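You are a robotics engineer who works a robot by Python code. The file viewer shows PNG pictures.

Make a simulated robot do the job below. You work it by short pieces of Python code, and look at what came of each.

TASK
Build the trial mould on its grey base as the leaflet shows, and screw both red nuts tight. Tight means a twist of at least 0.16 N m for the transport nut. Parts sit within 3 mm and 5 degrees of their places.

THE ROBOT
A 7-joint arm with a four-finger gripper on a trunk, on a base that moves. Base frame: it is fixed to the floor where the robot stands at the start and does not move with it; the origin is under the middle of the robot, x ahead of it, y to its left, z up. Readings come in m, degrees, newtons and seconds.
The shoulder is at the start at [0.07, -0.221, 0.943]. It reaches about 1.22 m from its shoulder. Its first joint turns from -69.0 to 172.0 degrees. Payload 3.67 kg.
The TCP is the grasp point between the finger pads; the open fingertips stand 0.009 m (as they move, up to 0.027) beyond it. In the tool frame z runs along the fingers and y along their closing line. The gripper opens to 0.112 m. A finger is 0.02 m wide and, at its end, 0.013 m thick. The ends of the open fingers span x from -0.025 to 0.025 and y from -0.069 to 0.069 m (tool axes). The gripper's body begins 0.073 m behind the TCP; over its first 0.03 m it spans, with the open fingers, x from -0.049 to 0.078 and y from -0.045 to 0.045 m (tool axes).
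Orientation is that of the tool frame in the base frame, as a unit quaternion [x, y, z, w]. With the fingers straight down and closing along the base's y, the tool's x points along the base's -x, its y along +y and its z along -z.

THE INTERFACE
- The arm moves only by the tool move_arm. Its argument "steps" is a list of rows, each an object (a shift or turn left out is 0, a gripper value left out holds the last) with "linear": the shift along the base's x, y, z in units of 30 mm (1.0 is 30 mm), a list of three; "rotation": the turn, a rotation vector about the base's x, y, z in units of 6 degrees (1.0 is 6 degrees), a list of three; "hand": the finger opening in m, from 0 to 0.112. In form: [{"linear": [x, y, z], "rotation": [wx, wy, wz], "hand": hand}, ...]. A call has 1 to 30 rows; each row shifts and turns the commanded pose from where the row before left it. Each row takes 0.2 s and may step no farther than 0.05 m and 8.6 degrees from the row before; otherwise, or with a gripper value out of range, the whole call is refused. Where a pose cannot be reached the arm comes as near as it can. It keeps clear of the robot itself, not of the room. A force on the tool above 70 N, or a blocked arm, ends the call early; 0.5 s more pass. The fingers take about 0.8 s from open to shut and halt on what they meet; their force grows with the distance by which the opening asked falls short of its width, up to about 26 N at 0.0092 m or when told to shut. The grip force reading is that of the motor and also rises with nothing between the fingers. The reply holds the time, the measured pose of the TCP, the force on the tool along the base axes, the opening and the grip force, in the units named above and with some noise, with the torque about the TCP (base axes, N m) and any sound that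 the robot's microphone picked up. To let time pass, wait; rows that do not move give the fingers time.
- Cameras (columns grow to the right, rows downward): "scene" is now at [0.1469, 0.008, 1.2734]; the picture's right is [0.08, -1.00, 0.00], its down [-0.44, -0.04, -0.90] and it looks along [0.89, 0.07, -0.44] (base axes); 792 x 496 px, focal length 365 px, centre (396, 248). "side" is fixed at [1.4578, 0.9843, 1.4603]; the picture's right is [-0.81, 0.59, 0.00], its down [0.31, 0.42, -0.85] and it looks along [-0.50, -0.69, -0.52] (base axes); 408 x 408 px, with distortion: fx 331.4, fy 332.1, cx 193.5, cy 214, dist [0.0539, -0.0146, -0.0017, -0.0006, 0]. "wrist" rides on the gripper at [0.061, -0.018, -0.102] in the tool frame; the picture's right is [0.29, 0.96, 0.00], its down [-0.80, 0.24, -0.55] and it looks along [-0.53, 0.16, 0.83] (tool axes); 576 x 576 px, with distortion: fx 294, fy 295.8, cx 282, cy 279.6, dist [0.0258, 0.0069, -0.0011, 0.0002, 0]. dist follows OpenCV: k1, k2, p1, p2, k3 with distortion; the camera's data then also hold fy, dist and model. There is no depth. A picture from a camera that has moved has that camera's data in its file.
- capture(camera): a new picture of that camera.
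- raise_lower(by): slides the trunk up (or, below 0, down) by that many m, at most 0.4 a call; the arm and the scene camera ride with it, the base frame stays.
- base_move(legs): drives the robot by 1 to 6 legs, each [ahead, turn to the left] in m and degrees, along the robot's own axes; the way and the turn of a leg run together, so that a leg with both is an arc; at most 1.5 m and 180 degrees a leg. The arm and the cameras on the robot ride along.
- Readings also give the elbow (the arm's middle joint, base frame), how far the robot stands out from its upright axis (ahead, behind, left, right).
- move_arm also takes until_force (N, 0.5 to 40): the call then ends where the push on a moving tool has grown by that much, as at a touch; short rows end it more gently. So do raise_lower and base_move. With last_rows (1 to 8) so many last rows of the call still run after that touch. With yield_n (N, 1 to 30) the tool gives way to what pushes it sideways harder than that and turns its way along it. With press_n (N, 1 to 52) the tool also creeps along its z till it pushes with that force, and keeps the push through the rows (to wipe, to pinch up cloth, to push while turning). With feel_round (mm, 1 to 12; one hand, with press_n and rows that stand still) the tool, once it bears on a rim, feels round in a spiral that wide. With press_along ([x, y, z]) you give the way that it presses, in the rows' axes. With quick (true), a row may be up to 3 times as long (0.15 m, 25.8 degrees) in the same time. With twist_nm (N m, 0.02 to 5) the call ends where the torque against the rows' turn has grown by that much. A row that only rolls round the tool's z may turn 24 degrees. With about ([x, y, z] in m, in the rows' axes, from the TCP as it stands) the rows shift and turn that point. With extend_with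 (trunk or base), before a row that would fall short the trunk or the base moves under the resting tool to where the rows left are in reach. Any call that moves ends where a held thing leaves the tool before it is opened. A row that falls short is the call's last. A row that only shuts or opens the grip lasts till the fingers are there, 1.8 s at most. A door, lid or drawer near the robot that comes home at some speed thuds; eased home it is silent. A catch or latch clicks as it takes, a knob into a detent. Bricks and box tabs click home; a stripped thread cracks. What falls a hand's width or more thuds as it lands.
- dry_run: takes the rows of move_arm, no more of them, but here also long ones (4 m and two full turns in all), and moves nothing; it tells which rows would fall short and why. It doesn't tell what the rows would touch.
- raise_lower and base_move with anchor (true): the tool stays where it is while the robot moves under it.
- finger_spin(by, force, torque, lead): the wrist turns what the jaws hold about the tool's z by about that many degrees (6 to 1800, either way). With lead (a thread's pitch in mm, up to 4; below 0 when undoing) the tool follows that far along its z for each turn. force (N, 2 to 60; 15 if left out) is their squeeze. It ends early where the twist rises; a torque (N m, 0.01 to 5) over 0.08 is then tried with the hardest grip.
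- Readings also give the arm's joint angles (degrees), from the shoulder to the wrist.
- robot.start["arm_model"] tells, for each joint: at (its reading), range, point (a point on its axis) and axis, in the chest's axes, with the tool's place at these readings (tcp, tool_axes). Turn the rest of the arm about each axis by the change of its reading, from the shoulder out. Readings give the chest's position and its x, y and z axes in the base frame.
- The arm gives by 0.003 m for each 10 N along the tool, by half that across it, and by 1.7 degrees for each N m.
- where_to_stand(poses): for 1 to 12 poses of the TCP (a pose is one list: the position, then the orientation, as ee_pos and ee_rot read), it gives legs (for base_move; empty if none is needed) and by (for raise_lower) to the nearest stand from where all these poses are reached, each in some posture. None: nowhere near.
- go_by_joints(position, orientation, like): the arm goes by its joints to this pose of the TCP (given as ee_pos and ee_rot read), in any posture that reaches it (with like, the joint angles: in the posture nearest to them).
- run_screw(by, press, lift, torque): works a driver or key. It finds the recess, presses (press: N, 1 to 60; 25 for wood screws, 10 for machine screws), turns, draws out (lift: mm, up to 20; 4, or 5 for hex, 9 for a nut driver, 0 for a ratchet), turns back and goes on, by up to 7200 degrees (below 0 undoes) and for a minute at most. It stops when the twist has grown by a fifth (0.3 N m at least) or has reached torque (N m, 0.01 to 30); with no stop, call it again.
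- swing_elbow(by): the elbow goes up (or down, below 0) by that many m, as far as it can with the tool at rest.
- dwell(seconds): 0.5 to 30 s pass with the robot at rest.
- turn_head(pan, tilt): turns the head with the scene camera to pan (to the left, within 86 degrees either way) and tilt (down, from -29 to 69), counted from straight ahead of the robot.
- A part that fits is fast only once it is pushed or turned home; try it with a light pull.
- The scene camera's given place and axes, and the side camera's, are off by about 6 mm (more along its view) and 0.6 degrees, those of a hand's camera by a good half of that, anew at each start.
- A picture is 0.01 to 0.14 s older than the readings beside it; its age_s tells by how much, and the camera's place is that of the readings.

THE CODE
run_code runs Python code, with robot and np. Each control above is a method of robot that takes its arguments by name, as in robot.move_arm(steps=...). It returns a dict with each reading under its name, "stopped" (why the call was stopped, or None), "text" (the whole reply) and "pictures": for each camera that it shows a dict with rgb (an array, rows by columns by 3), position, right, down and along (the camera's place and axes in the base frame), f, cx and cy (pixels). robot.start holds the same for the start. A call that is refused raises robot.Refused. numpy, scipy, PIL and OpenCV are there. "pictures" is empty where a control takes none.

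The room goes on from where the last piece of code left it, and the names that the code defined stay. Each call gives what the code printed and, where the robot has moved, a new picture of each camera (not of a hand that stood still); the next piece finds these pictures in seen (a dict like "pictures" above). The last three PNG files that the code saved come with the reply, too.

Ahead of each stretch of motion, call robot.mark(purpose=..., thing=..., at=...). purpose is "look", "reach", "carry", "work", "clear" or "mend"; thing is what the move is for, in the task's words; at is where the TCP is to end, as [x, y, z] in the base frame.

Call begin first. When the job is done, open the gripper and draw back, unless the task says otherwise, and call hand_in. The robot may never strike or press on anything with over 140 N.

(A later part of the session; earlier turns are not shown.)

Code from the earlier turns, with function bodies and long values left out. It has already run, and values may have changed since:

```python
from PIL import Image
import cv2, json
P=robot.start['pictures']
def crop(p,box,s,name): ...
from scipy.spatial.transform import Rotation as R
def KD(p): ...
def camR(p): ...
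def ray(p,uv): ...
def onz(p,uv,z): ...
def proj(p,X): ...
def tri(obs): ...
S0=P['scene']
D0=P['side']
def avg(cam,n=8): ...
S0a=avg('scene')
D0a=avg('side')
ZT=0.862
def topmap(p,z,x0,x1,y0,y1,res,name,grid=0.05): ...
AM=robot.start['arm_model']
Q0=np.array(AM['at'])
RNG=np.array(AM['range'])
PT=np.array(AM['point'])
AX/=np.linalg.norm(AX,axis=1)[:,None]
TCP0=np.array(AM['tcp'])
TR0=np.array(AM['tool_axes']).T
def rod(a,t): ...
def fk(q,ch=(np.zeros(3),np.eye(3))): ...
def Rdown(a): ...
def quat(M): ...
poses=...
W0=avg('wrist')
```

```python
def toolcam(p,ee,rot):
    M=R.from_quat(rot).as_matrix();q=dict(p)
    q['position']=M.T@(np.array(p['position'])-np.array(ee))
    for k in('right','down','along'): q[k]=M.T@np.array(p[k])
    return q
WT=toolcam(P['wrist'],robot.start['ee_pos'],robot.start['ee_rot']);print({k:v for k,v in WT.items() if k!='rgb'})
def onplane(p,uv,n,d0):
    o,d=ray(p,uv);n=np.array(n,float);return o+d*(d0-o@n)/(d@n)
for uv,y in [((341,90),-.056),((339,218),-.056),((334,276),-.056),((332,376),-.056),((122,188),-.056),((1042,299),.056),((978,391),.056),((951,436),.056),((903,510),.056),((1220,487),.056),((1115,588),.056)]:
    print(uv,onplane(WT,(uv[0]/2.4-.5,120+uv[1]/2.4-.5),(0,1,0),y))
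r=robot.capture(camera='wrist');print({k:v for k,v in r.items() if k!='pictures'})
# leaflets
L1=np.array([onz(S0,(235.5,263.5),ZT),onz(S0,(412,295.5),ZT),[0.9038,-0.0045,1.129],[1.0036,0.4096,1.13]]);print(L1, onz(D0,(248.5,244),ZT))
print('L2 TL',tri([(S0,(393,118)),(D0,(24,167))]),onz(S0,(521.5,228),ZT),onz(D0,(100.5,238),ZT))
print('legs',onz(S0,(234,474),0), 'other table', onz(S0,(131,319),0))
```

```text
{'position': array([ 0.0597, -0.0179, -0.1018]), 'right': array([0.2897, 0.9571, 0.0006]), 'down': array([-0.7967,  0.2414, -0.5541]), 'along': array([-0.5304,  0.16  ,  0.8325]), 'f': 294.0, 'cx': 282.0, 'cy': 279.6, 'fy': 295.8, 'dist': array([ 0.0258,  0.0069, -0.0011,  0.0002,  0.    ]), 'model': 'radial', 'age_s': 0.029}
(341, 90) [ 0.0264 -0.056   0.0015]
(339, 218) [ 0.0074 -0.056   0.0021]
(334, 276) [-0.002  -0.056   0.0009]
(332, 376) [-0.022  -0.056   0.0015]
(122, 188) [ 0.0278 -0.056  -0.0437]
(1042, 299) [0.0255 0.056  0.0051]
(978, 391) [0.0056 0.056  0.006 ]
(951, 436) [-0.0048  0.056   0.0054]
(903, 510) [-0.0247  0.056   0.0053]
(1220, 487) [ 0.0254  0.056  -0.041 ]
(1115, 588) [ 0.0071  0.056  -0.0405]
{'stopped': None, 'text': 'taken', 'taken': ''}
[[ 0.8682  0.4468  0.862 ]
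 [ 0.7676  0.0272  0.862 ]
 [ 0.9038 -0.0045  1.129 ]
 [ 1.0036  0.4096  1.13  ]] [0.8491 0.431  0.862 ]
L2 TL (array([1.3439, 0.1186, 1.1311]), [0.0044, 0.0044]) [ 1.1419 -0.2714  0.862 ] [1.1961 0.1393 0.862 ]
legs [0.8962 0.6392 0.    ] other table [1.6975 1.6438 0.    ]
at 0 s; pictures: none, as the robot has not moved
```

```python
def Rz(a): return R.from_euler('z',a,degrees=True).as_matrix()
def ik(p,M,ch,q,it=60,null=None):
    q=np.array(q,float)
    for i in range(it):
        t,Rm,pts,axs=fk(q,ch)
        e=np.r_[p-t,R.from_matrix(M@Rm.T).as_rotvec()*0.3]
        if np.linalg.norm(e)<1e-5 and null is None: break
        J=np.vstack([np.cross(axs,t-pts).T,axs.T*0.3])
        if null is not None:
            row=np.zeros(7);row[null[0]]=0.3;J=np.vstack([J,row]);e=np.r_[e,0.3*np.radians(null[1]-q[null[0]])]
            if np.linalg.norm(e)<1e-5: break
        dq=J.T@np.linalg.solve(J@J.T+1e-4*np.eye(len(e)),e)
        dq*=min(1,0.3/ (np.abs(dq).max()+1e-9))
        q=np.clip(q+np.degrees(dq),RNG[:,0],RNG[:,1])
    t,Rm,pts,axs=fk(q,ch)
    return q,np.linalg.norm(p-t)+0.3*np.linalg.norm(R.from_matrix(M@Rm.T).as_rotvec())
L1=np.array([[0.858,0.44,ZT],[0.76,0.027,ZT],[0.9038,-0.0045,1.13],[1.0036,0.4096,1.13]])
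L2=np.array([[1.196,0.14,ZT],[1.125,-0.272,ZT],[1.272,-0.297,1.13],[1.344,0.118,1.13]])
def quadpts(L,n=25):
    s=np.linspace(0,1,n);return np.array([(1-b)*((1-a)*L[0]+a*L[1])+b*((1-a)*L[3]+a*L[2]) for a in s for b in s])
from scipy.spatial import cKDTree
OBS=cKDTree(np.vstack([quadpts(L1,60),quadpts(L2,60)]))
def armclear(q,ch):
    t,Rm,pts,axs=fk(q,ch);s=np.linspace(0,1,20)[:,None]
    A=np.vstack([pts[1]+(pts[3]-pts[1])*s,pts[3]+(pts[5]-pts[3])*s])
    return OBS.query(A)[0].min()
poses2=poses+[([0.962,0.472,0.96],81)]
for (x,y,h,z) in [(0.50,0.48,-13,1.33),(0.46,0.40,15,1.33),(0.44,0.38,40,1.33)]:
    ch=(np.array([x,y,z]),Rz(h));print('STAND',x,y,h,z,'edge dist',0.683-(0.975*x-0.222*y))
    for p,a in poses2:
        s=''
        for j3 in (60,90,120,140):
            q,e=ik(np.array(p),Rdown(a),ch,[90,30,j3,70,60,60,0],null=(2,j3),it=100)
            s+=' | %s e%.3f c%.3f'%(np.round(q).astype(int),e,armclear(q,ch)) if j3 in(90,120) else ' | e%.3f c%.3f'%(e,armclear(q,ch))
        print(p,s)
```

```text
STAND 0.5 0.48 -13 1.33 edge dist 0.30206000000000005
[0.972, 0.534, 0.92]  | e0.000 c0.075 | [ 63  14  90 119  64  97  10] e0.000 c0.003 | [ 30   5 120 120  35 115 -16] e0.100 c0.022 | e0.176 c0.113
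[1.125, 0.33, 0.9]  | e0.000 c0.125 | [ 70  32  90 108  71  85 -17] e0.000 c0.042 | [ 46  26 120 108  54 107 -28] e0.000 c0.008 | e0.049 c0.002
[1.1, 0.22, 0.92]  | e0.000 c0.121 | [ 72  44  90 113  73  84 -24] e0.000 c0.056 | [ 48  39 120 113  61 102 -31] e0.000 c0.007 | e0.009 c0.004
[1.15, -0.315, 0.875]  | e0.010 c0.094 | [  73   59   90   66   88   73 -172] e0.004 c0.094 | [  55   57  120   66   73   83 -172] e0.013 c0.094 | e0.029 c0.094
[1.27, 0.425, 0.875]  | e0.000 c0.186 | [ 71  14  90  81  73  83 -21] e0.000 c0.053 | [ 51   8 120  81  47 102 -32] e0.000 c0.011 | e0.000 c0.010
[1.383, 0.425, 0.885]  | e0.000 c0.178 | [ 74   4  90  58  77  81 -78] e0.000 c0.077 | [ 60   0 120  58  49  96 -86] e0.000 c0.012 | e0.000 c0.008
[1.285, 0.185, 0.875]  | e0.000 c0.072 | [  73   31   90   82   77   79 -129] e0.000 c0.072 | [  54   27  120   82   57   96 -136] e0.000 c0.034 | e0.000 c0.011
[0.826, -0.283, 0.875]  | e0.000 c0.289 | [  61   94   90  107   83   62 -165] e0.000 c0.289 | [  29   94  120  107   84   59 -165] e0.000 c0.289 | e0.000 c0.289
[0.962, 0.472, 0.96]  | e0.000 c0.085 | [ 69  21  90 126  69  95  10] e0.000 c0.029 | [ 36  13 120 126  48 115  -9] e0.096 c0.003 | e0.265 c0.094
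STAND 0.46 0.4 15 1.33 edge dist 0.32330000000000003
[0.972, 0.534, 0.92]  | e0.000 c0.068 | [ 68  34  90 123  68  90  23] e0.000 c0.017 | [ 40  28 120 123  53 112  10] e0.000 c0.002 | e0.125 c0.002
[1.125, 0.33, 0.9]  | e0.000 c0.136 | [ 69  57  90 116  72  80  -5] e0.000 c0.121 | [ 45  53 120 116  64  94 -11] e0.000 c0.063 | e0.000 c0.042
[1.1, 0.22, 0.92]  | e0.000 c0.134 | [ 69  70  90 122  73  78 -12] e0.000 c0.114 | [ 44  67 120 122  69  87 -15] e0.000 c0.075 | e0.000 c0.050
[1.15, -0.315, 0.875]  | e0.000 c0.094 | [  60   93   90   82   96   61 -164] e0.000 c0.094 | [  28   94  120   82   98   59 -165] e0.000 c0.094 | e0.000 c0.094
[1.27, 0.425, 0.875]  | e0.000 c0.198 | [ 72  40  90  90  76  79 -10] e0.000 c0.104 | [ 52  36 120  90  60  95 -17] e0.000 c0.005 | e0.000 c0.010
[1.383, 0.425, 0.885]  | e0.000 c0.194 | [ 75  33  90  71  81  78 -67] e0.000 c0.114 | [ 59  30 120  71  60  93 -72] e0.000 c0.024 | e0.000 c0.003
[1.285, 0.185, 0.875]  | e0.000 c0.072 | [  71   60   90   94   79   74 -118] e0.000 c0.070 | [  49   57  120   94   69   86 -122] e0.000 c0.070 | e0.000 c0.070
[0.826, -0.283, 0.875]  | e0.000 c0.289 | [  25  119   90  116   96   25 -159] e0.000 c0.289 | [ -26  125  117  117  164    2 -172] e0.218 c0.259 | e0.215 c0.176
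[0.962, 0.472, 0.96]  | e0.000 c0.080 | [ 71  42  90 131  71  90  23] e0.000 c0.056 | [ 43  36 120 131  60 111  13] e0.000 c0.004 | e0.127 c0.002
STAND 0.44 0.38 40 1.33 edge dist 0.33836000000000005
[0.972, 0.534, 0.92]  | e0.000 c0.063 | [ 67  62  90 132  68  82  31] e0.000 c0.033 | [ 41  58 120 132  63  95  25] e0.000 c0.006 | e0.000 c0.004
[1.125, 0.33, 0.9]  | e0.000 c0.137 | [ 64  87  90 124  73  69  -1] e0.000 c0.136 | [ 35  86 120 124  73  71  -2] e0.000 c0.136 | e0.000 c0.135
[1.1, 0.22, 0.92]  | e0.000 c0.126 | [ 60 100  90 128  75  64 -10] e0.000 c0.135 | [ 26 102 120 128  77  57  -8] e0.000 c0.138 | e0.000 c0.139
[1.15, -0.315, 0.875]  | e0.028 c0.087 | [   7  112   90   82  164   30 -172] e0.168 c0.094 | [ -52  122  115   87  164   12 -172] e0.299 c0.089 | e0.291 c0.038
[1.27, 0.425, 0.875]  | e0.000 c0.194 | [ 69  71  90 100  79  71  -6] e0.000 c0.151 | [ 45  69 120 100  73  80  -8] e0.000 c0.102 | e0.000 c0.055
[1.383, 0.425, 0.885]  | e0.000 c0.182 | [ 72  66  90  83  84  73 -62] e0.000 c0.150 | [ 51  63 120  83  74  82 -64] e0.000 c0.097 | e0.000 c0.050
[1.285, 0.185, 0.875]  | e0.000 c0.072 | [  63   91   90  101   85   63 -116] e0.000 c0.072 | [  32   91  120  101   85   63 -116] e0.000 c0.072 | e0.000 c0.072
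[0.826, -0.283, 0.875]  | e0.255 c0.261 | [ -41  113   90  113   89  -41 -126] e0.000 c0.217 | [ -66  138  113  111  108 -115 -107] e0.878 c0.207 | e1.321 c0.121
[0.962, 0.472, 0.96]  | e0.000 c0.074 | [ 69  70  90 139  70  83  29] e0.000 c0.066 | [ 42  68 120 139  68  92  25] e0.000 c0.050 | e0.000 c0.024
at 0 s; pictures: none, as the robot has not moved
```

```python
for (x,y,h,z) in [(0.48,0.46,0,1.30),(0.46,0.40,15,1.30),(0.46,0.40,15,1.15),(0.475,0.46,15,1.25)]:
    ch=(np.array([x,y,z]),Rz(h));print('STAND',x,y,h,z,'edge dist',0.683-(0.975*x-0.222*y))
    for p,a in poses2:
        s=''
        for j3 in (0,25,50,75):
            q,e=ik(np.array(p),Rdown(a),ch,[110,20,j3,90,20,60,0],null=(2,j3),it=100)
            s+=' | %s e%.3f c%.3f'%(np.round(q).astype(int),e,armclear(q,ch)) if j3 in(25,50) else ' | e%.3f c%.3f'%(e,armclear(q,ch))
        print(p,s)
```

```text
STAND 0.48 0.46 0 1.3 edge dist 0.31712000000000007
[0.972, 0.534, 0.92]  | e0.404 c0.119 | [136 -23  25 123 164   7 -35] e0.030 c0.123 | [110  10  50 123  88  49  26] e0.000 c0.093 | e0.000 c0.041
[1.125, 0.33, 0.9]  | e0.289 c0.142 | [120  17  25 114 107  32 -12] e0.000 c0.134 | [104  36  50 114  89  57  -7] e0.000 c0.132 | e0.000 c0.116
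[1.1, 0.22, 0.92]  | e0.027 c0.137 | [123  35  25 119  97  40 -16] e0.000 c0.137 | [106  51  50 119  86  61 -15] e0.000 c0.129 | e0.000 c0.103
[1.15, -0.315, 0.875]  | e0.072 c0.094 | [ 116   67   25   74  114   55 -172] e0.008 c0.094 | [ 101   74   50   74  102   63 -170] e0.000 c0.094 | e0.000 c0.094
[1.27, 0.425, 0.875]  | e0.236 c0.214 | [113   3  25  88 136  36 -31] e0.000 c0.217 | [100  19  50  88 104  55 -16] e0.000 c0.212 | e0.000 c0.126
[1.383, 0.425, 0.885]  | e0.182 c0.249 | [106   1  25  67 146  47 -88] e0.000 c0.257 | [ 97  12  50  67 115  59 -75] e0.000 c0.202 | e0.000 c0.128
[1.285, 0.185, 0.875]  | e0.075 c0.072 | [ 112   26   25   89  123   40 -133] e0.000 c0.072 | [ 100   39   50   89  100   57 -124] e0.000 c0.072 | e0.000 c0.072
[0.826, -0.283, 0.875]  | e0.296 c0.129 | [ 139  115   27  113   78   88 -158] e0.225 c0.192 | [ 122  122   50  111   71   85 -171] e0.000 c0.289 | e0.000 c0.289
[0.962, 0.472, 0.96]  | e0.325 c0.131 | [138 -14  25 130 134   9  -8] e0.000 c0.091 | [114  19  50 130  88  52  23] e0.000 c0.089 | e0.000 c0.073
STAND 0.46 0.4 15 1.3 edge dist 0.32330000000000003
[0.972, 0.534, 0.92]  | e0.217 c0.072 | [129  -6  25 124 110  17  23] e0.000 c0.125 | [108  22  50 124  86  54  32] e0.000 c0.086 | e0.000 c0.040
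[1.125, 0.33, 0.9]  | e0.027 c0.132 | [120  34  25 117  96  39  -1] e0.000 c0.136 | [104  50  50 117  85  60   0] e0.000 c0.136 | e0.000 c0.134
[1.1, 0.22, 0.92]  | e0.000 c0.139 | [124  54  25 123  88  50  -7] e0.000 c0.138 | [106  66  50 123  82  66  -9] e0.000 c0.134 | e0.000 c0.122
[1.15, -0.315, 0.875]  | e0.079 c0.045 | [ 154  110   25   83   73   86 -166] e0.002 c0.092 | [ 109   96   50   84   90   69 -164] e0.000 c0.094 | e0.000 c0.094
[1.27, 0.425, 0.875]  | e0.138 c0.219 | [113  19  25  92 125  37 -19] e0.000 c0.230 | [101  33  50  92  99  56  -9] e0.000 c0.210 | e0.000 c0.135
[1.383, 0.425, 0.885]  | e0.125 c0.269 | [108  16  25  72 138  46 -80] e0.000 c0.253 | [ 98  27  50  72 110  59 -68] e0.000 c0.201 | e0.000 c0.138
[1.285, 0.185, 0.875]  | e0.000 c0.072 | [ 115   44   25   95  110   44 -121] e0.000 c0.072 | [ 101   56   50   95   94   59 -117] e0.000 c0.072 | e0.000 c0.071
[0.826, -0.283, 0.875]  | e0.572 c0.017 | [ 135  139   31  125   74  103 -146] e0.429 c0.106 | [ 129  139   54  118   67  100 -163] e0.121 c0.235 | e0.000 c0.289
[0.962, 0.472, 0.96]  | e0.154 c0.083 | [132   4  25 132 101  21  27] e0.000 c0.091 | [112  30  50 132  85  57  30] e0.000 c0.086 | e0.000 c0.070
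STAND 0.46 0.4 15 1.15 edge dist 0.32330000000000003
[0.972, 0.534, 0.92]  | e0.592 c0.122 | [149  -8  25 128 162  22 -24] e0.000 c0.126 | [127  22  50 128 107  52  22] e0.000 c0.086 | e0.000 c0.039
[1.125, 0.33, 0.9]  | e0.058 c0.123 | [137  36  25 121 112  47 -11] e0.000 c0.131 | [120  52  50 121  98  68  -5] e0.000 c0.130 | e0.000 c0.065
[1.1, 0.22, 0.92]  | e0.000 c0.133 | [142  57  25 127 102  61 -15] e0.000 c0.129 | [124  68  50 127  95  76 -12] e0.000 c0.110 | e0.000 c0.089
[1.15, -0.315, 0.875]  | e0.119 c0.003 | [ 170  118   26   88   63  115 -165] e0.168 c0.028 | [ 136  104   50   88   80   94 -164] e0.000 c0.094 | e0.000 c0.094
[1.27, 0.425, 0.875]  | e0.155 c0.192 | [126  20  25  96 133  45 -24] e0.000 c0.202 | [113  35  50  96 108  63 -12] e0.000 c0.125 | e0.000 c0.046
[1.383, 0.425, 0.885]  | e0.133 c0.213 | [120  17  25  77 142  53 -81] e0.000 c0.173 | [110  29  50  77 115  66 -69] e0.000 c0.113 | e0.000 c0.045
[1.285, 0.185, 0.875]  | e0.000 c0.072 | [ 129   47   25  100  115   55 -123] e0.000 c0.072 | [ 115   58   50  100  100   70 -118] e0.000 c0.071 | e0.000 c0.069
[0.826, -0.283, 0.875]  | e0.504 c0.021 | [ 155  132   38  132   88   98 -134] e0.553 c0.102 | [ 170  147   57  144  -12   88 -172] e0.761 c0.078 | e0.203 c0.240
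[0.962, 0.472, 0.96]  | e0.534 c0.119 | [153   3  25 133 148  26 -15] e0.000 c0.091 | [131  30  50 133 108  56  19] e0.000 c0.087 | e0.000 c0.070
STAND 0.475 0.46 15 1.25 edge dist 0.3219950000000001
[0.972, 0.534, 0.92]  | e0.168 c0.074 | [134   3  25 132 104  20  25] e0.000 c0.124 | [113  30  50 132  87  56  30] e0.000 c0.081 | e0.000 c0.038
[1.125, 0.33, 0.9]  | e0.000 c0.133 | [127  46  25 123  95  47  -5] e0.000 c0.135 | [109  60  50 123  86  65  -5] e0.000 c0.132 | e0.000 c0.113
[1.1, 0.22, 0.92]  | e0.000 c0.137 | [133  68  25 127  88  62 -15] e0.000 c0.129 | [113  76  50 127  84  73 -16] e0.000 c0.112 | e0.000 c0.092
[1.15, -0.315, 0.875]  | e0.120 c0.025 | [ 152  104   25   80   80   87 -168] e0.071 c0.055 | [ 120  101   50   80   86   79 -171] e0.000 c0.094 | e0.000 c0.094
[1.27, 0.425, 0.875]  | e0.090 c0.219 | [119  26  25  99 120  40 -19] e0.000 c0.227 | [105  41  50  99  98  59 -11] e0.000 c0.179 | e0.000 c0.106
[1.383, 0.425, 0.885]  | e0.097 c0.265 | [114  22  25  80 133  47 -79] e0.000 c0.230 | [103  35  50  80 108  61 -68] e0.000 c0.173 | e0.000 c0.109
[1.285, 0.185, 0.875]  | e0.000 c0.072 | [ 122   53   25   99  107   51 -124] e0.000 c0.072 | [ 107   63   50   99   94   64 -121] e0.000 c0.072 | e0.000 c0.072
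[0.826, -0.283, 0.875]  | e0.598 c0.031 | [ 138  139   32  125   79  110 -145] e0.522 c0.066 | [ 114  134   54  115   82   89 -160] e0.255 c0.210 | e0.000 c0.289
[0.962, 0.472, 0.96]  | e0.084 c0.078 | [138  15  25 139 100  28  23] e0.000 c0.091 | [117  40  50 139  88  60  26] e0.000 c0.084 | e0.000 c0.070
at 0 s; pictures: none, as the robot has not moved
```

```python
print('machine foot',onz(D0,(370,221),0),onz(D0,(407,212),0.05))
print('wrist leg',onz(P['wrist'],(556,269),0),onz(P['wrist'],(301,258),0))
for uv in [(335,270),(318,297),(250,238)]: print(onz(D0,uv,0.1))
# chest outline check
for h in (0.6,0.7,0.8,0.86,0.95): print(h,proj(D0,[[0.2,-0.1,h],[0.28,0,h],[0.2,0.0,h]]).round(0).tolist())
crop(D0a,(240,0,408,310),4,'a.png')
```

```text
machine foot [-1.0345 -0.0178  0.    ] [-1.3122  0.1156  0.05  ]
wrist leg [0.5737 1.8742 0.    ] [ 0.8797  0.6316 -0.    ]
[-0.1662  0.2281  0.1   ]
[0.1081 0.3067 0.1   ]
[ 0.0158 -0.3183  0.1   ]
0.6 [[262.0, 194.0], [265.0, 206.0], [276.0, 201.0]]
0.7 [[264.0, 177.0], [268.0, 188.0], [278.0, 184.0]]
0.8 [[266.0, 160.0], [270.0, 170.0], [281.0, 166.0]]
0.86 [[268.0, 149.0], [272.0, 158.0], [283.0, 154.0]]
0.95 [[270.0, 131.0], [274.0, 140.0], [286.0, 136.0]]
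at 0 s; pictures: a.png
```

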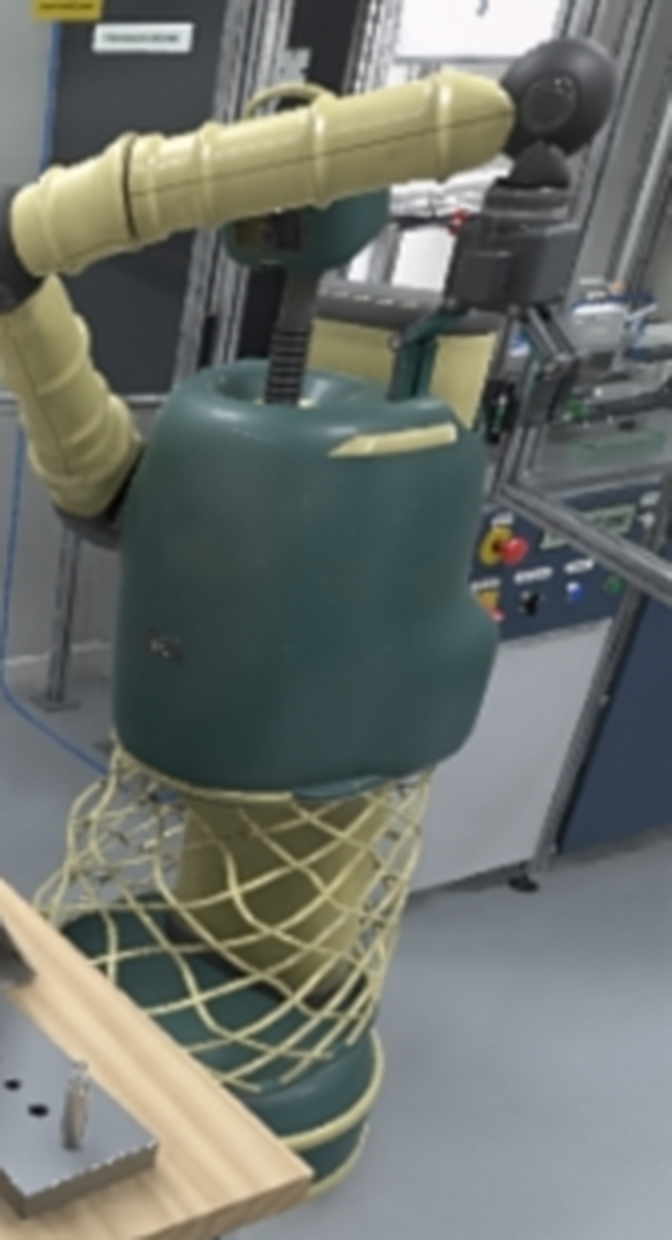

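```python
LAST={}
def st(r,show=True):
    LAST.clear();LAST.update({k:v for k,v in r.items() if k!='pictures'})
    if show: print(r['text'])
    return r
robot.mark(purpose='reach',thing='trial mould parts on the bench',at=[0.75,0.81,1.587])
st(robot.raise_lower(by=0.4),False)
st(robot.base_move(legs=[[0,44.0],[0.665,0],[0,-44.0]]))
st(robot.turn_head(pan=-12,tilt=52),False)
```

```text
time_s: 13.4
ee_pos: [0.7535, 0.7995, 1.5869]
ee_rot: [0.008, 1.0, 0.0, 0.0]
ft_force: [0.2, -0.4, -0.4]
wrist_torque: [-0.02, 0.01, 0.0]
opening: 0.1121
gripper_force: 0.1
joint angles: [130.4, -11.8, 115.8, 89.6, 130.4, 102.5, -64.7]
elbow: [0.9201, 0.3627, 1.6816]
trunk travel left (down, up): [-0.791, 0.049]
robot x, y, heading: [0.4768, 0.4573, -0.6]
stands out: [0.539, 0.28, 0.427, 0.3]
chest position: [0.4788, 0.4564, 1.3435]
chest axes: [[0.9999, -0.0154, 0.0], [0.0154, 0.9999, -0.0003], [0.0, 0.0003, 1.0]]
head pan, tilt: [4.8, 26.1]
at 15 s; pictures: scene, wrist, side
```

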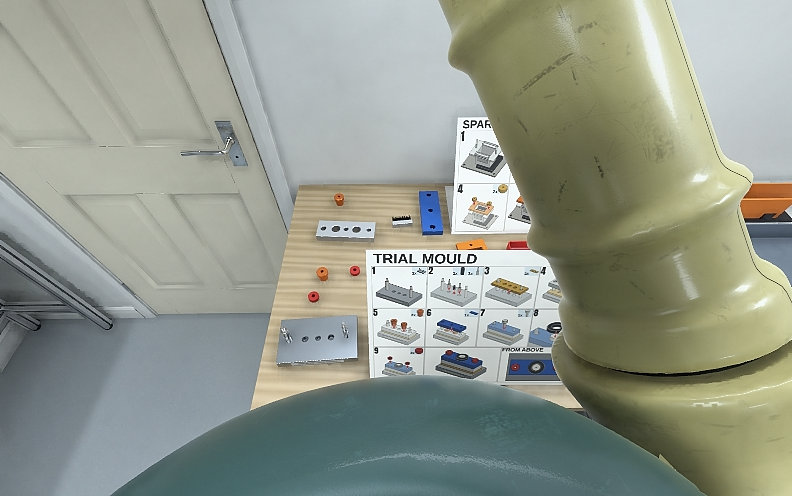

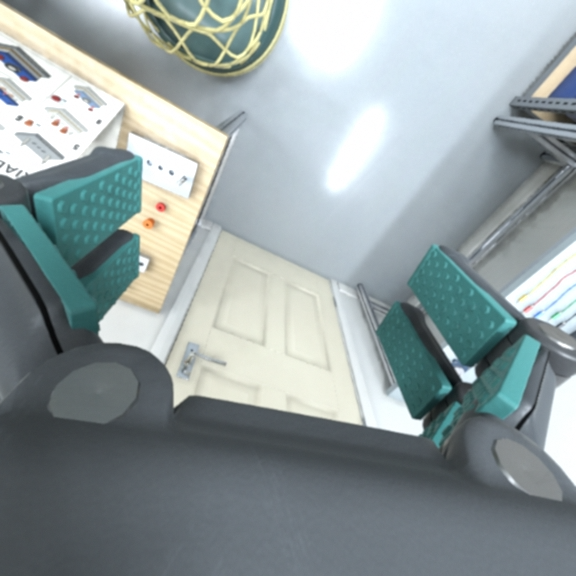

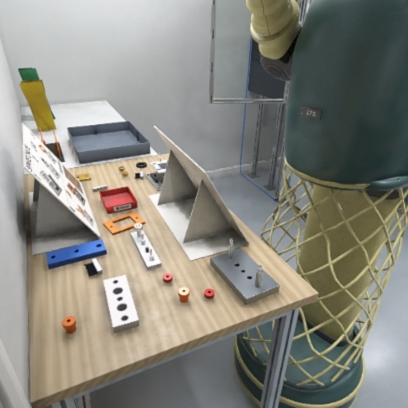

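```python
S1=avg('scene');print({k:v for k,v in S1.items() if k!='rgb'})
crop(S1,(265,255,395,385),9,'a.png')
crop(S1,(300,180,500,260),7,'b.png')
crop(S1,(365,260,545,385),7,'c.png')
print(LAST)
```

```text
{'position': array([0.6056, 0.4372, 1.6333]), 'right': array([-0.2229, -0.9748,  0.    ]), 'down': array([-0.7675,  0.1755, -0.6166]), 'along': array([ 0.6011, -0.1374, -0.7873]), 'f': 365.3, 'cx': 396.0, 'cy': 248.0, 'age_s': 0.027}
{'stopped': None, 'text': 'time_s: 14.7\nee_pos: [0.7535, 0.7991, 1.5871]\nee_rot: [0.007, 1.0, 0.0, 0.0]\nft_force: [-0.6, -0.5, -0.2]\nwrist_torque: [0.0, 0.0, -0.01]\nopening: 0.1121\ngripper_force: 0.1\njoint angles: [130.4, -11.8, 115.8, 89.6, 130.4, 102.5, -64.7]\nelbow: [0.9198, 0.367, 1.6788]\ntrunk travel left (down, up): [-0.791, 0.049]\nrobot x, y, heading: [0.4768, 0.4573, -0.5]\nstands out: [0.539, 0.28, 0.426, 0.301]\nchest position: [0.479, 0.4559, 1.3435]\nchest axes: [[0.9999, -0.0145, -0.0002], [0.0145, 0.9999, 0.0], [0.0002, 0.0, 1.0]]\nhead pan, tilt: [-12.0, 51.9]', 'time_s': 14.7, 'ee_pos': [0.7535, 0.7991, 1.5871], 'ee_rot': [0.007, 1.0, 0.0, 0.0], 'ft_force': [-0.6, -0.5, -0.2], 'wrist_torque': [0.0, 0.0, -0.01], 'opening': 0.1121, 'gripper_force': 0.1, 'joint angles': [130.4, -11.8, 115.8, 89.6, 130.4, 102.5, -64.7], 'elbow': [0.9198, 0.367, 1.6788], 'trunk travel left (down, up)': [-0.791, 0.049], 'robot x, y, heading': [0.4768, 0.4573, -0.5], 'stands out': [0.539, 0.28, 0.426, 0.301], 'chest position': [0.479, 0.4559, 1.3435], 'chest axes': [[0.9999, -0.0145, -0.0002], [0.0145, 0.9999, 0.0], [0.0002, 0.0, 1.0]], 'head pan, tilt': [-12.0, 51.9]}
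at 15 s; pictures: a.png, b.png, c.png
```

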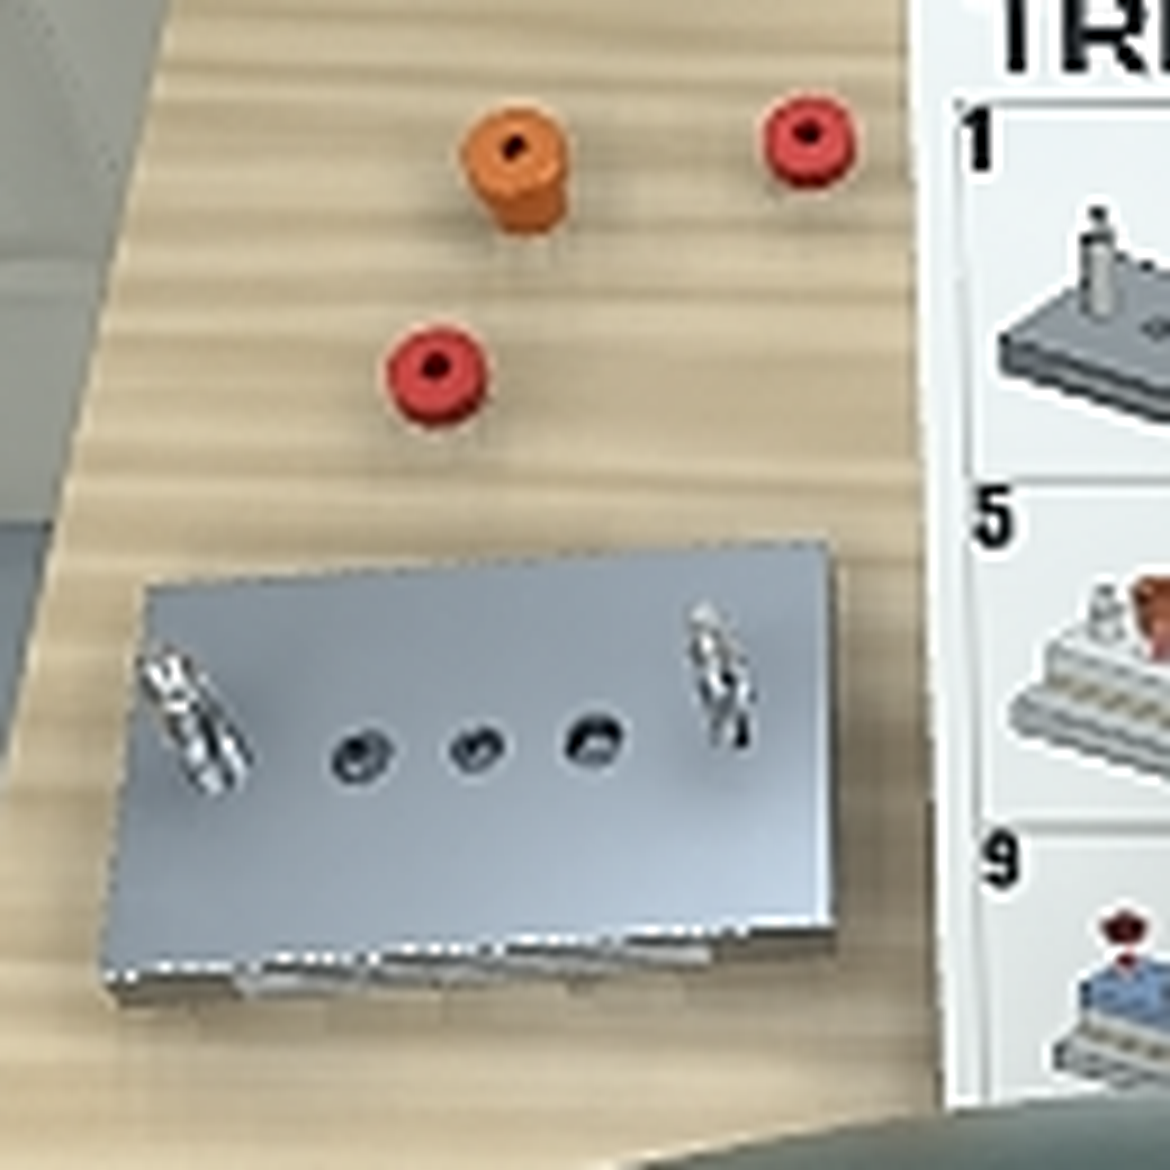

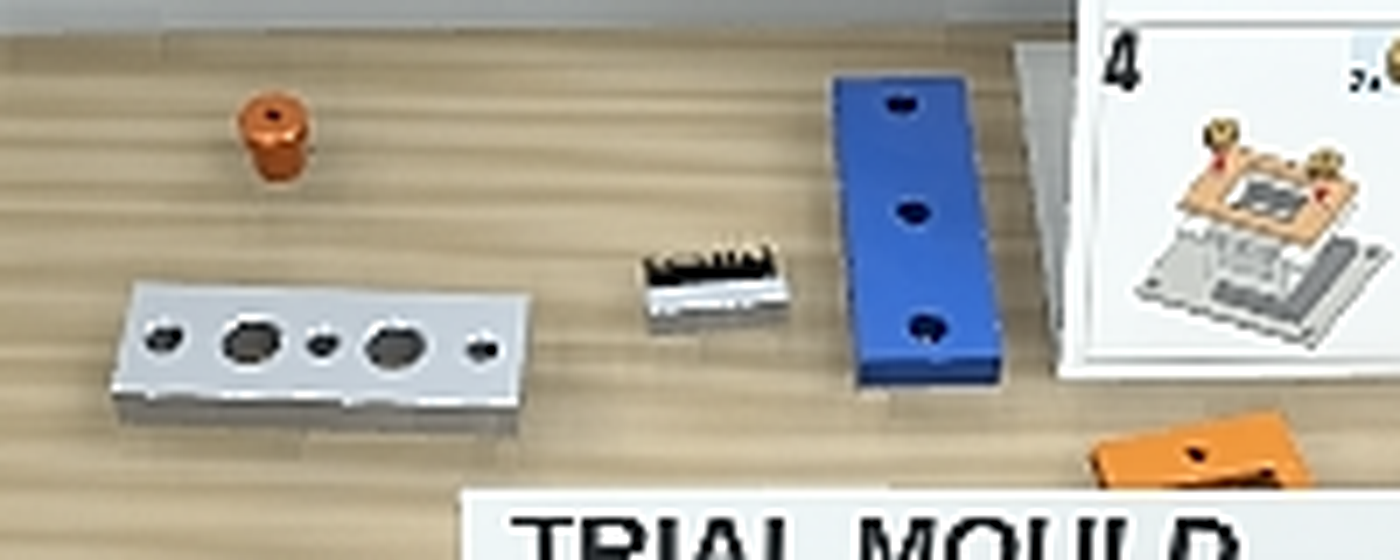

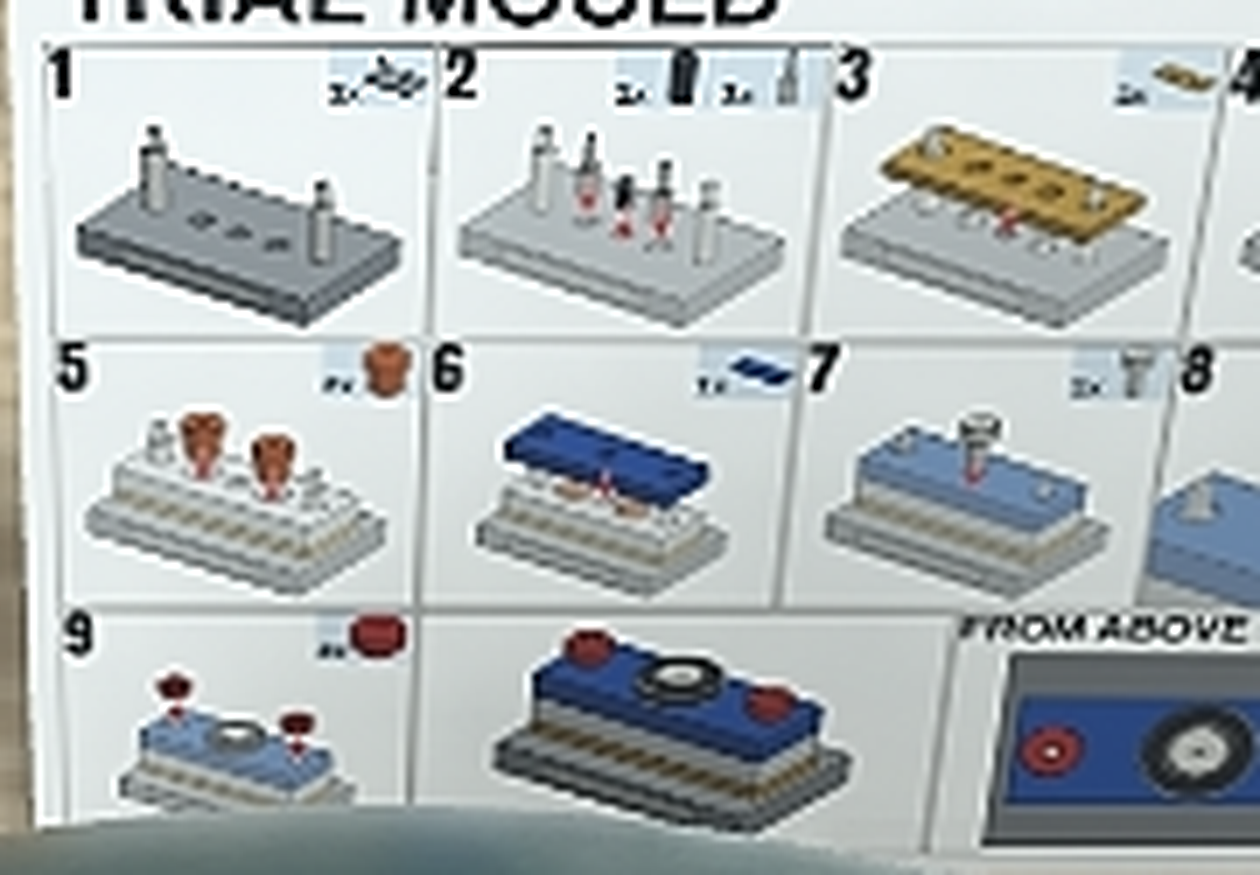

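```python
a=lambda x,y:(265+x/9-.5,255+y/9-.5); b=lambda x,y:(300+x/7-.5,180+y/7-.5); d7=lambda x,y:(110+x/7-.5,205+y/7-.5); d4=lambda x,y:(x/4-.5,130+y/4-.5)
OB={'holeL':(a(362,757),d7(977,508)),'holeM':(a(477,749),d7(932,463)),'holeR':(a(594,740),d7(890,420)),
'thickTop':(a(157,660),d7(1048,430)),'thinTop':(a(703,618),d7(848,238)),
'bFL':(a(103,978),d7(1187,561)),'bBL':(a(148,592),d7(953,657)),'bBR':(a(828,543),d7(702,375)),
'nut1':(a(435,366),d7(695,610)),'nut2':(a(808,133),d7(403,499)),'cu1':(a(514,147),d7(517,601)),'cu2':(b(273,115),d4(275,763)),
'wBig':(b(164,338),d4(499,751)),'wMid':(b(323,344),d4(479,675)),'wSm':(b(482,349),d4(462,607)),
'blBig':(b(928,327),d4(395,462)),'blMid':(b(913,212),d4(306,484)),'blSm':(b(901,104),d4(212,508)),
'L1TL':(b(461,492),d4(822,170)),'L2BL':(b(1058,377),(100,237.5)),'tabBL':((299,184.5),(30.5,404))}
C0={}
for k,(u,v) in OB.items():
    X,e=tri([(S1,u),(D0,v)]);C0[k]=X;print(k,X,e,'u,v',round(0.975*X[0]-0.222*X[1],4),round(0.222*X[0]+0.975*X[1],4))
for k,uv in {'pinA':d7(293,380),'blk':d7(261,326),'pinB':d7(232,270),'bush':d7(204,222)}.items(): print(k,onz(D0,uv,0.877))
print('L1 foot',onz(D0,d7(567,390),0.863),onz(D0,d7(972,268),0.863))
```

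```text
holeL [0.9739 0.5565 0.8894] [0.0011, 0.0011] u,v 0.826 0.7588
holeM [0.97   0.5293 0.8892] [0.001, 0.001] u,v 0.8282 0.7314
holeR [0.9659 0.5017 0.889 ] [0.0013, 0.0013] u,v 0.8304 0.7036
thickTop [0.9785 0.5893 0.9499] [0.0002, 0.0002] u,v 0.8232 0.7917
thinTop [0.9606 0.4681 0.9509] [0.0002, 0.0002] u,v 0.8326 0.6696
bFL [0.9331 0.6186 0.8888] [0.0008, 0.0008] u,v 0.7724 0.8103
bBL [1.0306 0.6046 0.8891] [0.0002, 0.0002] u,v 0.8707 0.8183
bBR [1.006  0.4383 0.8882] [0.0013, 0.0013] u,v 0.8835 0.6506
nut1 [1.0831 0.5311 0.8828] [0.0015, 0.0015] u,v 0.9381 0.7583
nut2 [1.1345 0.424  0.883 ] [0.0017, 0.0017] u,v 1.0121 0.6653
cu1 [1.1381 0.5028 0.8966] [0.0017, 0.0017] u,v 0.9981 0.7429
cu2 [1.3856 0.4298 0.8983] [0.0032, 0.0032] u,v 1.2555 0.7267
wBig [1.2839 0.486  0.8887] [0.0022, 0.0022] u,v 1.1439 0.7589
wMid [1.268  0.4266 0.8875] [0.0023, 0.0023] u,v 1.1416 0.6974
wSm [1.2518 0.3673 0.8872] [0.0025, 0.0025] u,v 1.1389 0.636
blBig [1.2257 0.1961 0.8848] [0.003, 0.003] u,v 1.1515 0.4633
blMid [1.2859 0.1847 0.8855] [0.003, 0.003] u,v 1.2127 0.4656
blSm [1.3463 0.1727 0.8857] [0.0035, 0.0035] u,v 1.2743 0.4672
L1TL [0.9994 0.4025 1.1274] [0.0006, 0.0006] u,v 0.8851 0.6144
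L2BL [1.2012 0.1488 0.8726] [0.0014, 0.0014] u,v 1.1382 0.4118
tabBL [1.4943 0.5424 0.8673] [0.0046, 0.0046] u,v 1.3365 0.8606
pinA [1.1289 0.3361 0.877 ]
blk [1.1221 0.2984 0.877 ]
pinB [1.1132 0.2577 0.877 ]
bush [1.1061 0.2197 0.877 ]
L1 foot [1.0354 0.391  0.863 ] [0.8461 0.4273 0.863 ]
at 15 s; pictures: none, as the robot has not moved
```

```python
def chest(): return (np.array(LAST['chest position']),np.array(LAST['chest axes']).T)
def pose(): return np.array(LAST['ee_pos']),R.from_quat(LAST['ee_rot']).as_matrix()
def azof(M): return np.degrees(np.arctan2(M[1,0],M[0,0]))
def brief(r=None):
    p,M=pose();q=LAST['joint angles']
    print('t',LAST['time_s'],'p',p,'az %.2f'%azof(M),'z',M[:,2],'F',LAST['ft_force'],'T',LAST['wrist_torque'],'open',LAST['opening'],'gf',LAST['gripper_force'],'\n   q',q,'clr %.3f'%armclear(q,chest()),'chestz',LAST['chest position'][2],'stopped:',LAST['stopped'],
      {k:v for k,v in LAST.items() if k not in robot.start and k!='text'})
print('fk check',fk(LAST['joint angles'],chest())[0],LAST['ee_pos'])
tp=np.array([0.91,0.60,1.20]);M=Rdown(160)
q,e=ik(tp,M,chest(),[120,0,50,110,100,60,-30],null=(2,52));print(q,e,armclear(q,chest()))
q0=np.array(LAST['joint angles'])
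for s in np.linspace(0,1,6):
    t,Rm,_,_=fk(q0+(q-q0)*s,chest());print(t,Rm[:,2])
```

```text
fk check [0.7533 0.8    1.5868] [0.7535, 0.7991, 1.5871]
[150.8684  -4.244   51.9999 125.6767 145.6443  37.5459 -83.1909] 5.546219421115613e-07 0.36053341075241074
[0.7533 0.8    1.5868] [ 0.0001  0.0003 -1.    ]
[0.7618 0.8087 1.4867] [ 0.015  -0.0312 -0.9994]
[0.7899 0.7898 1.391 ] [ 0.0108 -0.0554 -0.9984]
[0.8294 0.7452 1.3084] [-0.0029 -0.0618 -0.9981]
[0.872  0.6798 1.2441] [-0.0121 -0.0433 -0.999 ]
[0.91 0.6  1.2 ] [-0. -0. -1.]
at 15 s; pictures: none, as the robot has not moved
```

```python
robot.mark(purpose='reach',thing='first core pin in its rack',at=[1.129,0.32,0.95])
st(robot.go_by_joints(position=list(tp),orientation=quat(M),like=list(q)),False);brief()
V={}
def snap(name,n=6):
    ims=[robot.capture(camera='wrist')['pictures']['wrist'] for i in range(n)]
    p=dict(ims[-1]); p['rgb']=np.mean([i['rgb'].astype(float) for i in ims],0).round().astype(np.uint8)
    for k in('position','right','down','along'): p[k]=np.mean([i[k] for i in ims],0)
    p['sd']=np.std([i['position'] for i in ims],0)
    p['ee']=np.array(LAST['ee_pos']);p['rot']=np.array(LAST['ee_rot']);p['open']=LAST['opening']
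    V[name]=p;return p
p=snap('v1');print(p['sd'],{k:v for k,v in toolcam(p,p['ee'],p['rot']).items() if k in('position','right','along')})
crop(p,(0,0,576,440),2.4,'a.png')
```

```text
t 17.6 p [0.9105 0.6006 1.1995] az 160.19 z [-0.0033  0.0046 -1.    ] F [0.0, -0.2, -0.8] T [-0.01, 0.01, 0.01] open 0.1121 gf 0.0 
   q [148.0, -2.1, 54.0, 125.6, 140.5, 39.8, -78.8] clr 0.361 chestz 1.3436 stopped: None {}
[0. 0. 0.] {'position': array([ 0.0613, -0.0173, -0.1036]), 'right': array([0.2889, 0.9573, 0.0022]), 'along': array([-0.5318,  0.1587,  0.8319])}
at 18 s; pictures: scene, wrist, side, a.png
```

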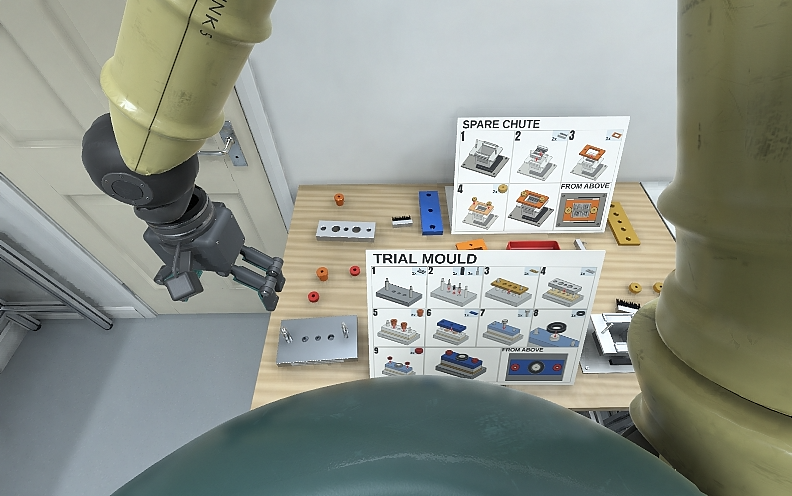

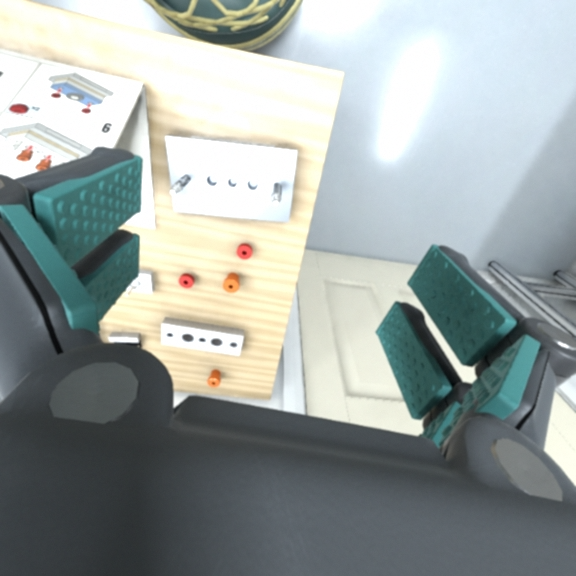

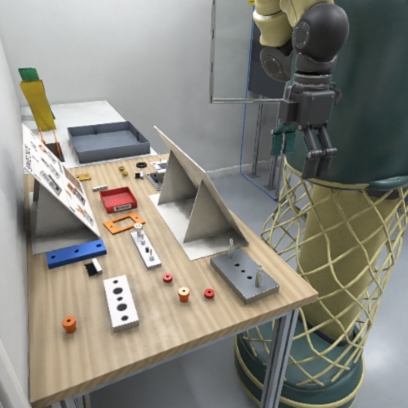

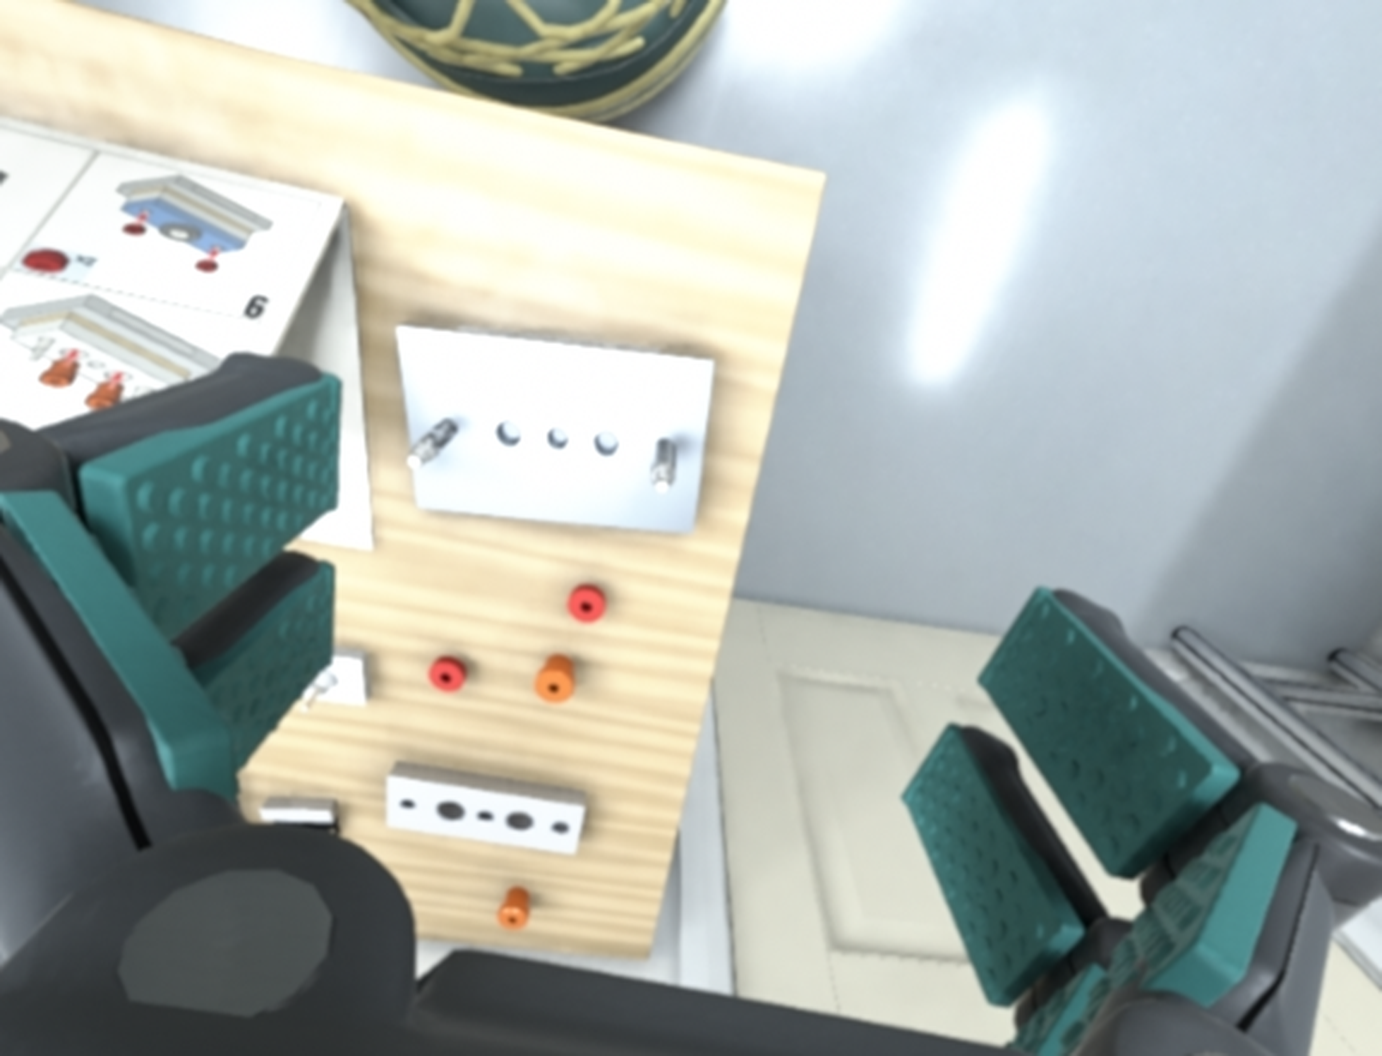

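```python
from scipy.interpolate import CubicSpline, PchipInterpolator
def plan(wps,vmax=0.04,wmax=7.5,hand=None,hand_at=0.0,start=None,nmin=2,ease=True):
    """wps: list of (pos, az or matrix). smooth path from the present pose"""
    p0,M0=start if start is not None else pose()
    Ps=[p0];Rv=[np.zeros(3)];Ms=[M0]
    for p,a in wps:
        Ps.append(np.array(p,float));Ms.append(Rdown(a) if np.isscalar(a) else a)
    # yaw (unwrapped) + tilt
    az=np.degrees(np.unwrap(np.radians([azof(m) for m in Ms])))
    tl=np.array([R.from_matrix(m@Rdown(a).T).as_rotvec() for m,a in zip(Ms,az)])
    Ps=np.array(Ps)
    d=np.maximum(np.maximum(np.linalg.norm(np.diff(Ps,axis=0),axis=1)/vmax,np.hypot(np.diff(az),np.degrees(np.linalg.norm(np.diff(tl,axis=0),axis=1)))/wmax),1e-3)
    s=np.r_[0,np.cumsum(d)];f=PchipInterpolator(s,np.c_[Ps,az,tl])
    n=max(nmin,int(np.ceil(s[-1]))+(1 if ease else 0))
    while True:
        w=np.ones(n)
        if ease and n>=3: w[0]=w[-1]=0.45
        if ease and n>=7: w[0]=w[-1]=0.3;w[1]=w[-2]=0.7
        u=np.r_[0,np.cumsum(w)]/w.sum()*s[-1];X=f(u)
        MM=[R.from_rotvec(x[4:]).as_matrix()@Rdown(x[3]) for x in X]
        dl=np.diff(X[:,:3],axis=0);dr=np.array([np.degrees(R.from_matrix(MM[i+1]@MM[i].T).as_rotvec()) for i in range(n)])
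        if np.linalg.norm(dl,axis=1).max()<min(0.049,vmax*1.25) and np.linalg.norm(dr,axis=1).max()<8.5: break
        n+=1
    rows=[{'linear':[float(v) for v in dl[i]/0.03],'rotation':[float(v) for v in dr[i]/6]} for i in range(n)]
    if hand is not None: rows[min(n-1,int(hand_at*n))]['hand']=float(hand)
    return rows
def go(wps,show=True,dry=True,kw={},**k):
    rows=plan(wps,**k)
    for i in range(0,len(rows),30):
        if dry:
            t=robot.dry_run(steps=rows[i:i+30])['text']
            if 'every row is in reach' not in t: print('DRY',t); return None
        r=st(robot.move_arm(steps=rows[i:i+30],**kw),False)
        if r['stopped']: break
    if show: brief();print('   err',(np.array(LAST['ee_pos'])-wps[-1][0])*1000)
    return r
S2=avg('scene')
go([([0.975,0.56,1.02],135)])
p=snap('v2');print(p['sd'],{k:v for k,v in toolcam(p,p['ee'],p['rot']).items() if k in('position','right','along')})
crop(p,(0,0,576,440),2.4,'a.png')
crop(S2,(570,180,680,340),7,'b.png')
```

```text
t 19.3 p [0.9748 0.5602 1.0205] az 134.97 z [-0.0004 -0.0063 -1.    ] F [0.8, 1.0, 0.3] T [-0.03, 0.0, 0.01] open 0.1121 gf 0.0 
   q [135.1, -12.9, 36.5, 122.0, 128.7, 22.4, -51.7] clr 0.191 chestz 1.3435 stopped: None {"joints allow a turn about the tool's z of": [20.0, -140.0]}
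   err [-0.2  0.2  0.5]
[0. 0. 0.] {'position': array([ 0.0607, -0.0176, -0.103 ]), 'right': array([0.2881, 0.9577, 0.0007]), 'along': array([-0.5289,  0.1585,  0.8337])}
at 19 s; pictures: scene, wrist, side, a.png, b.png
```

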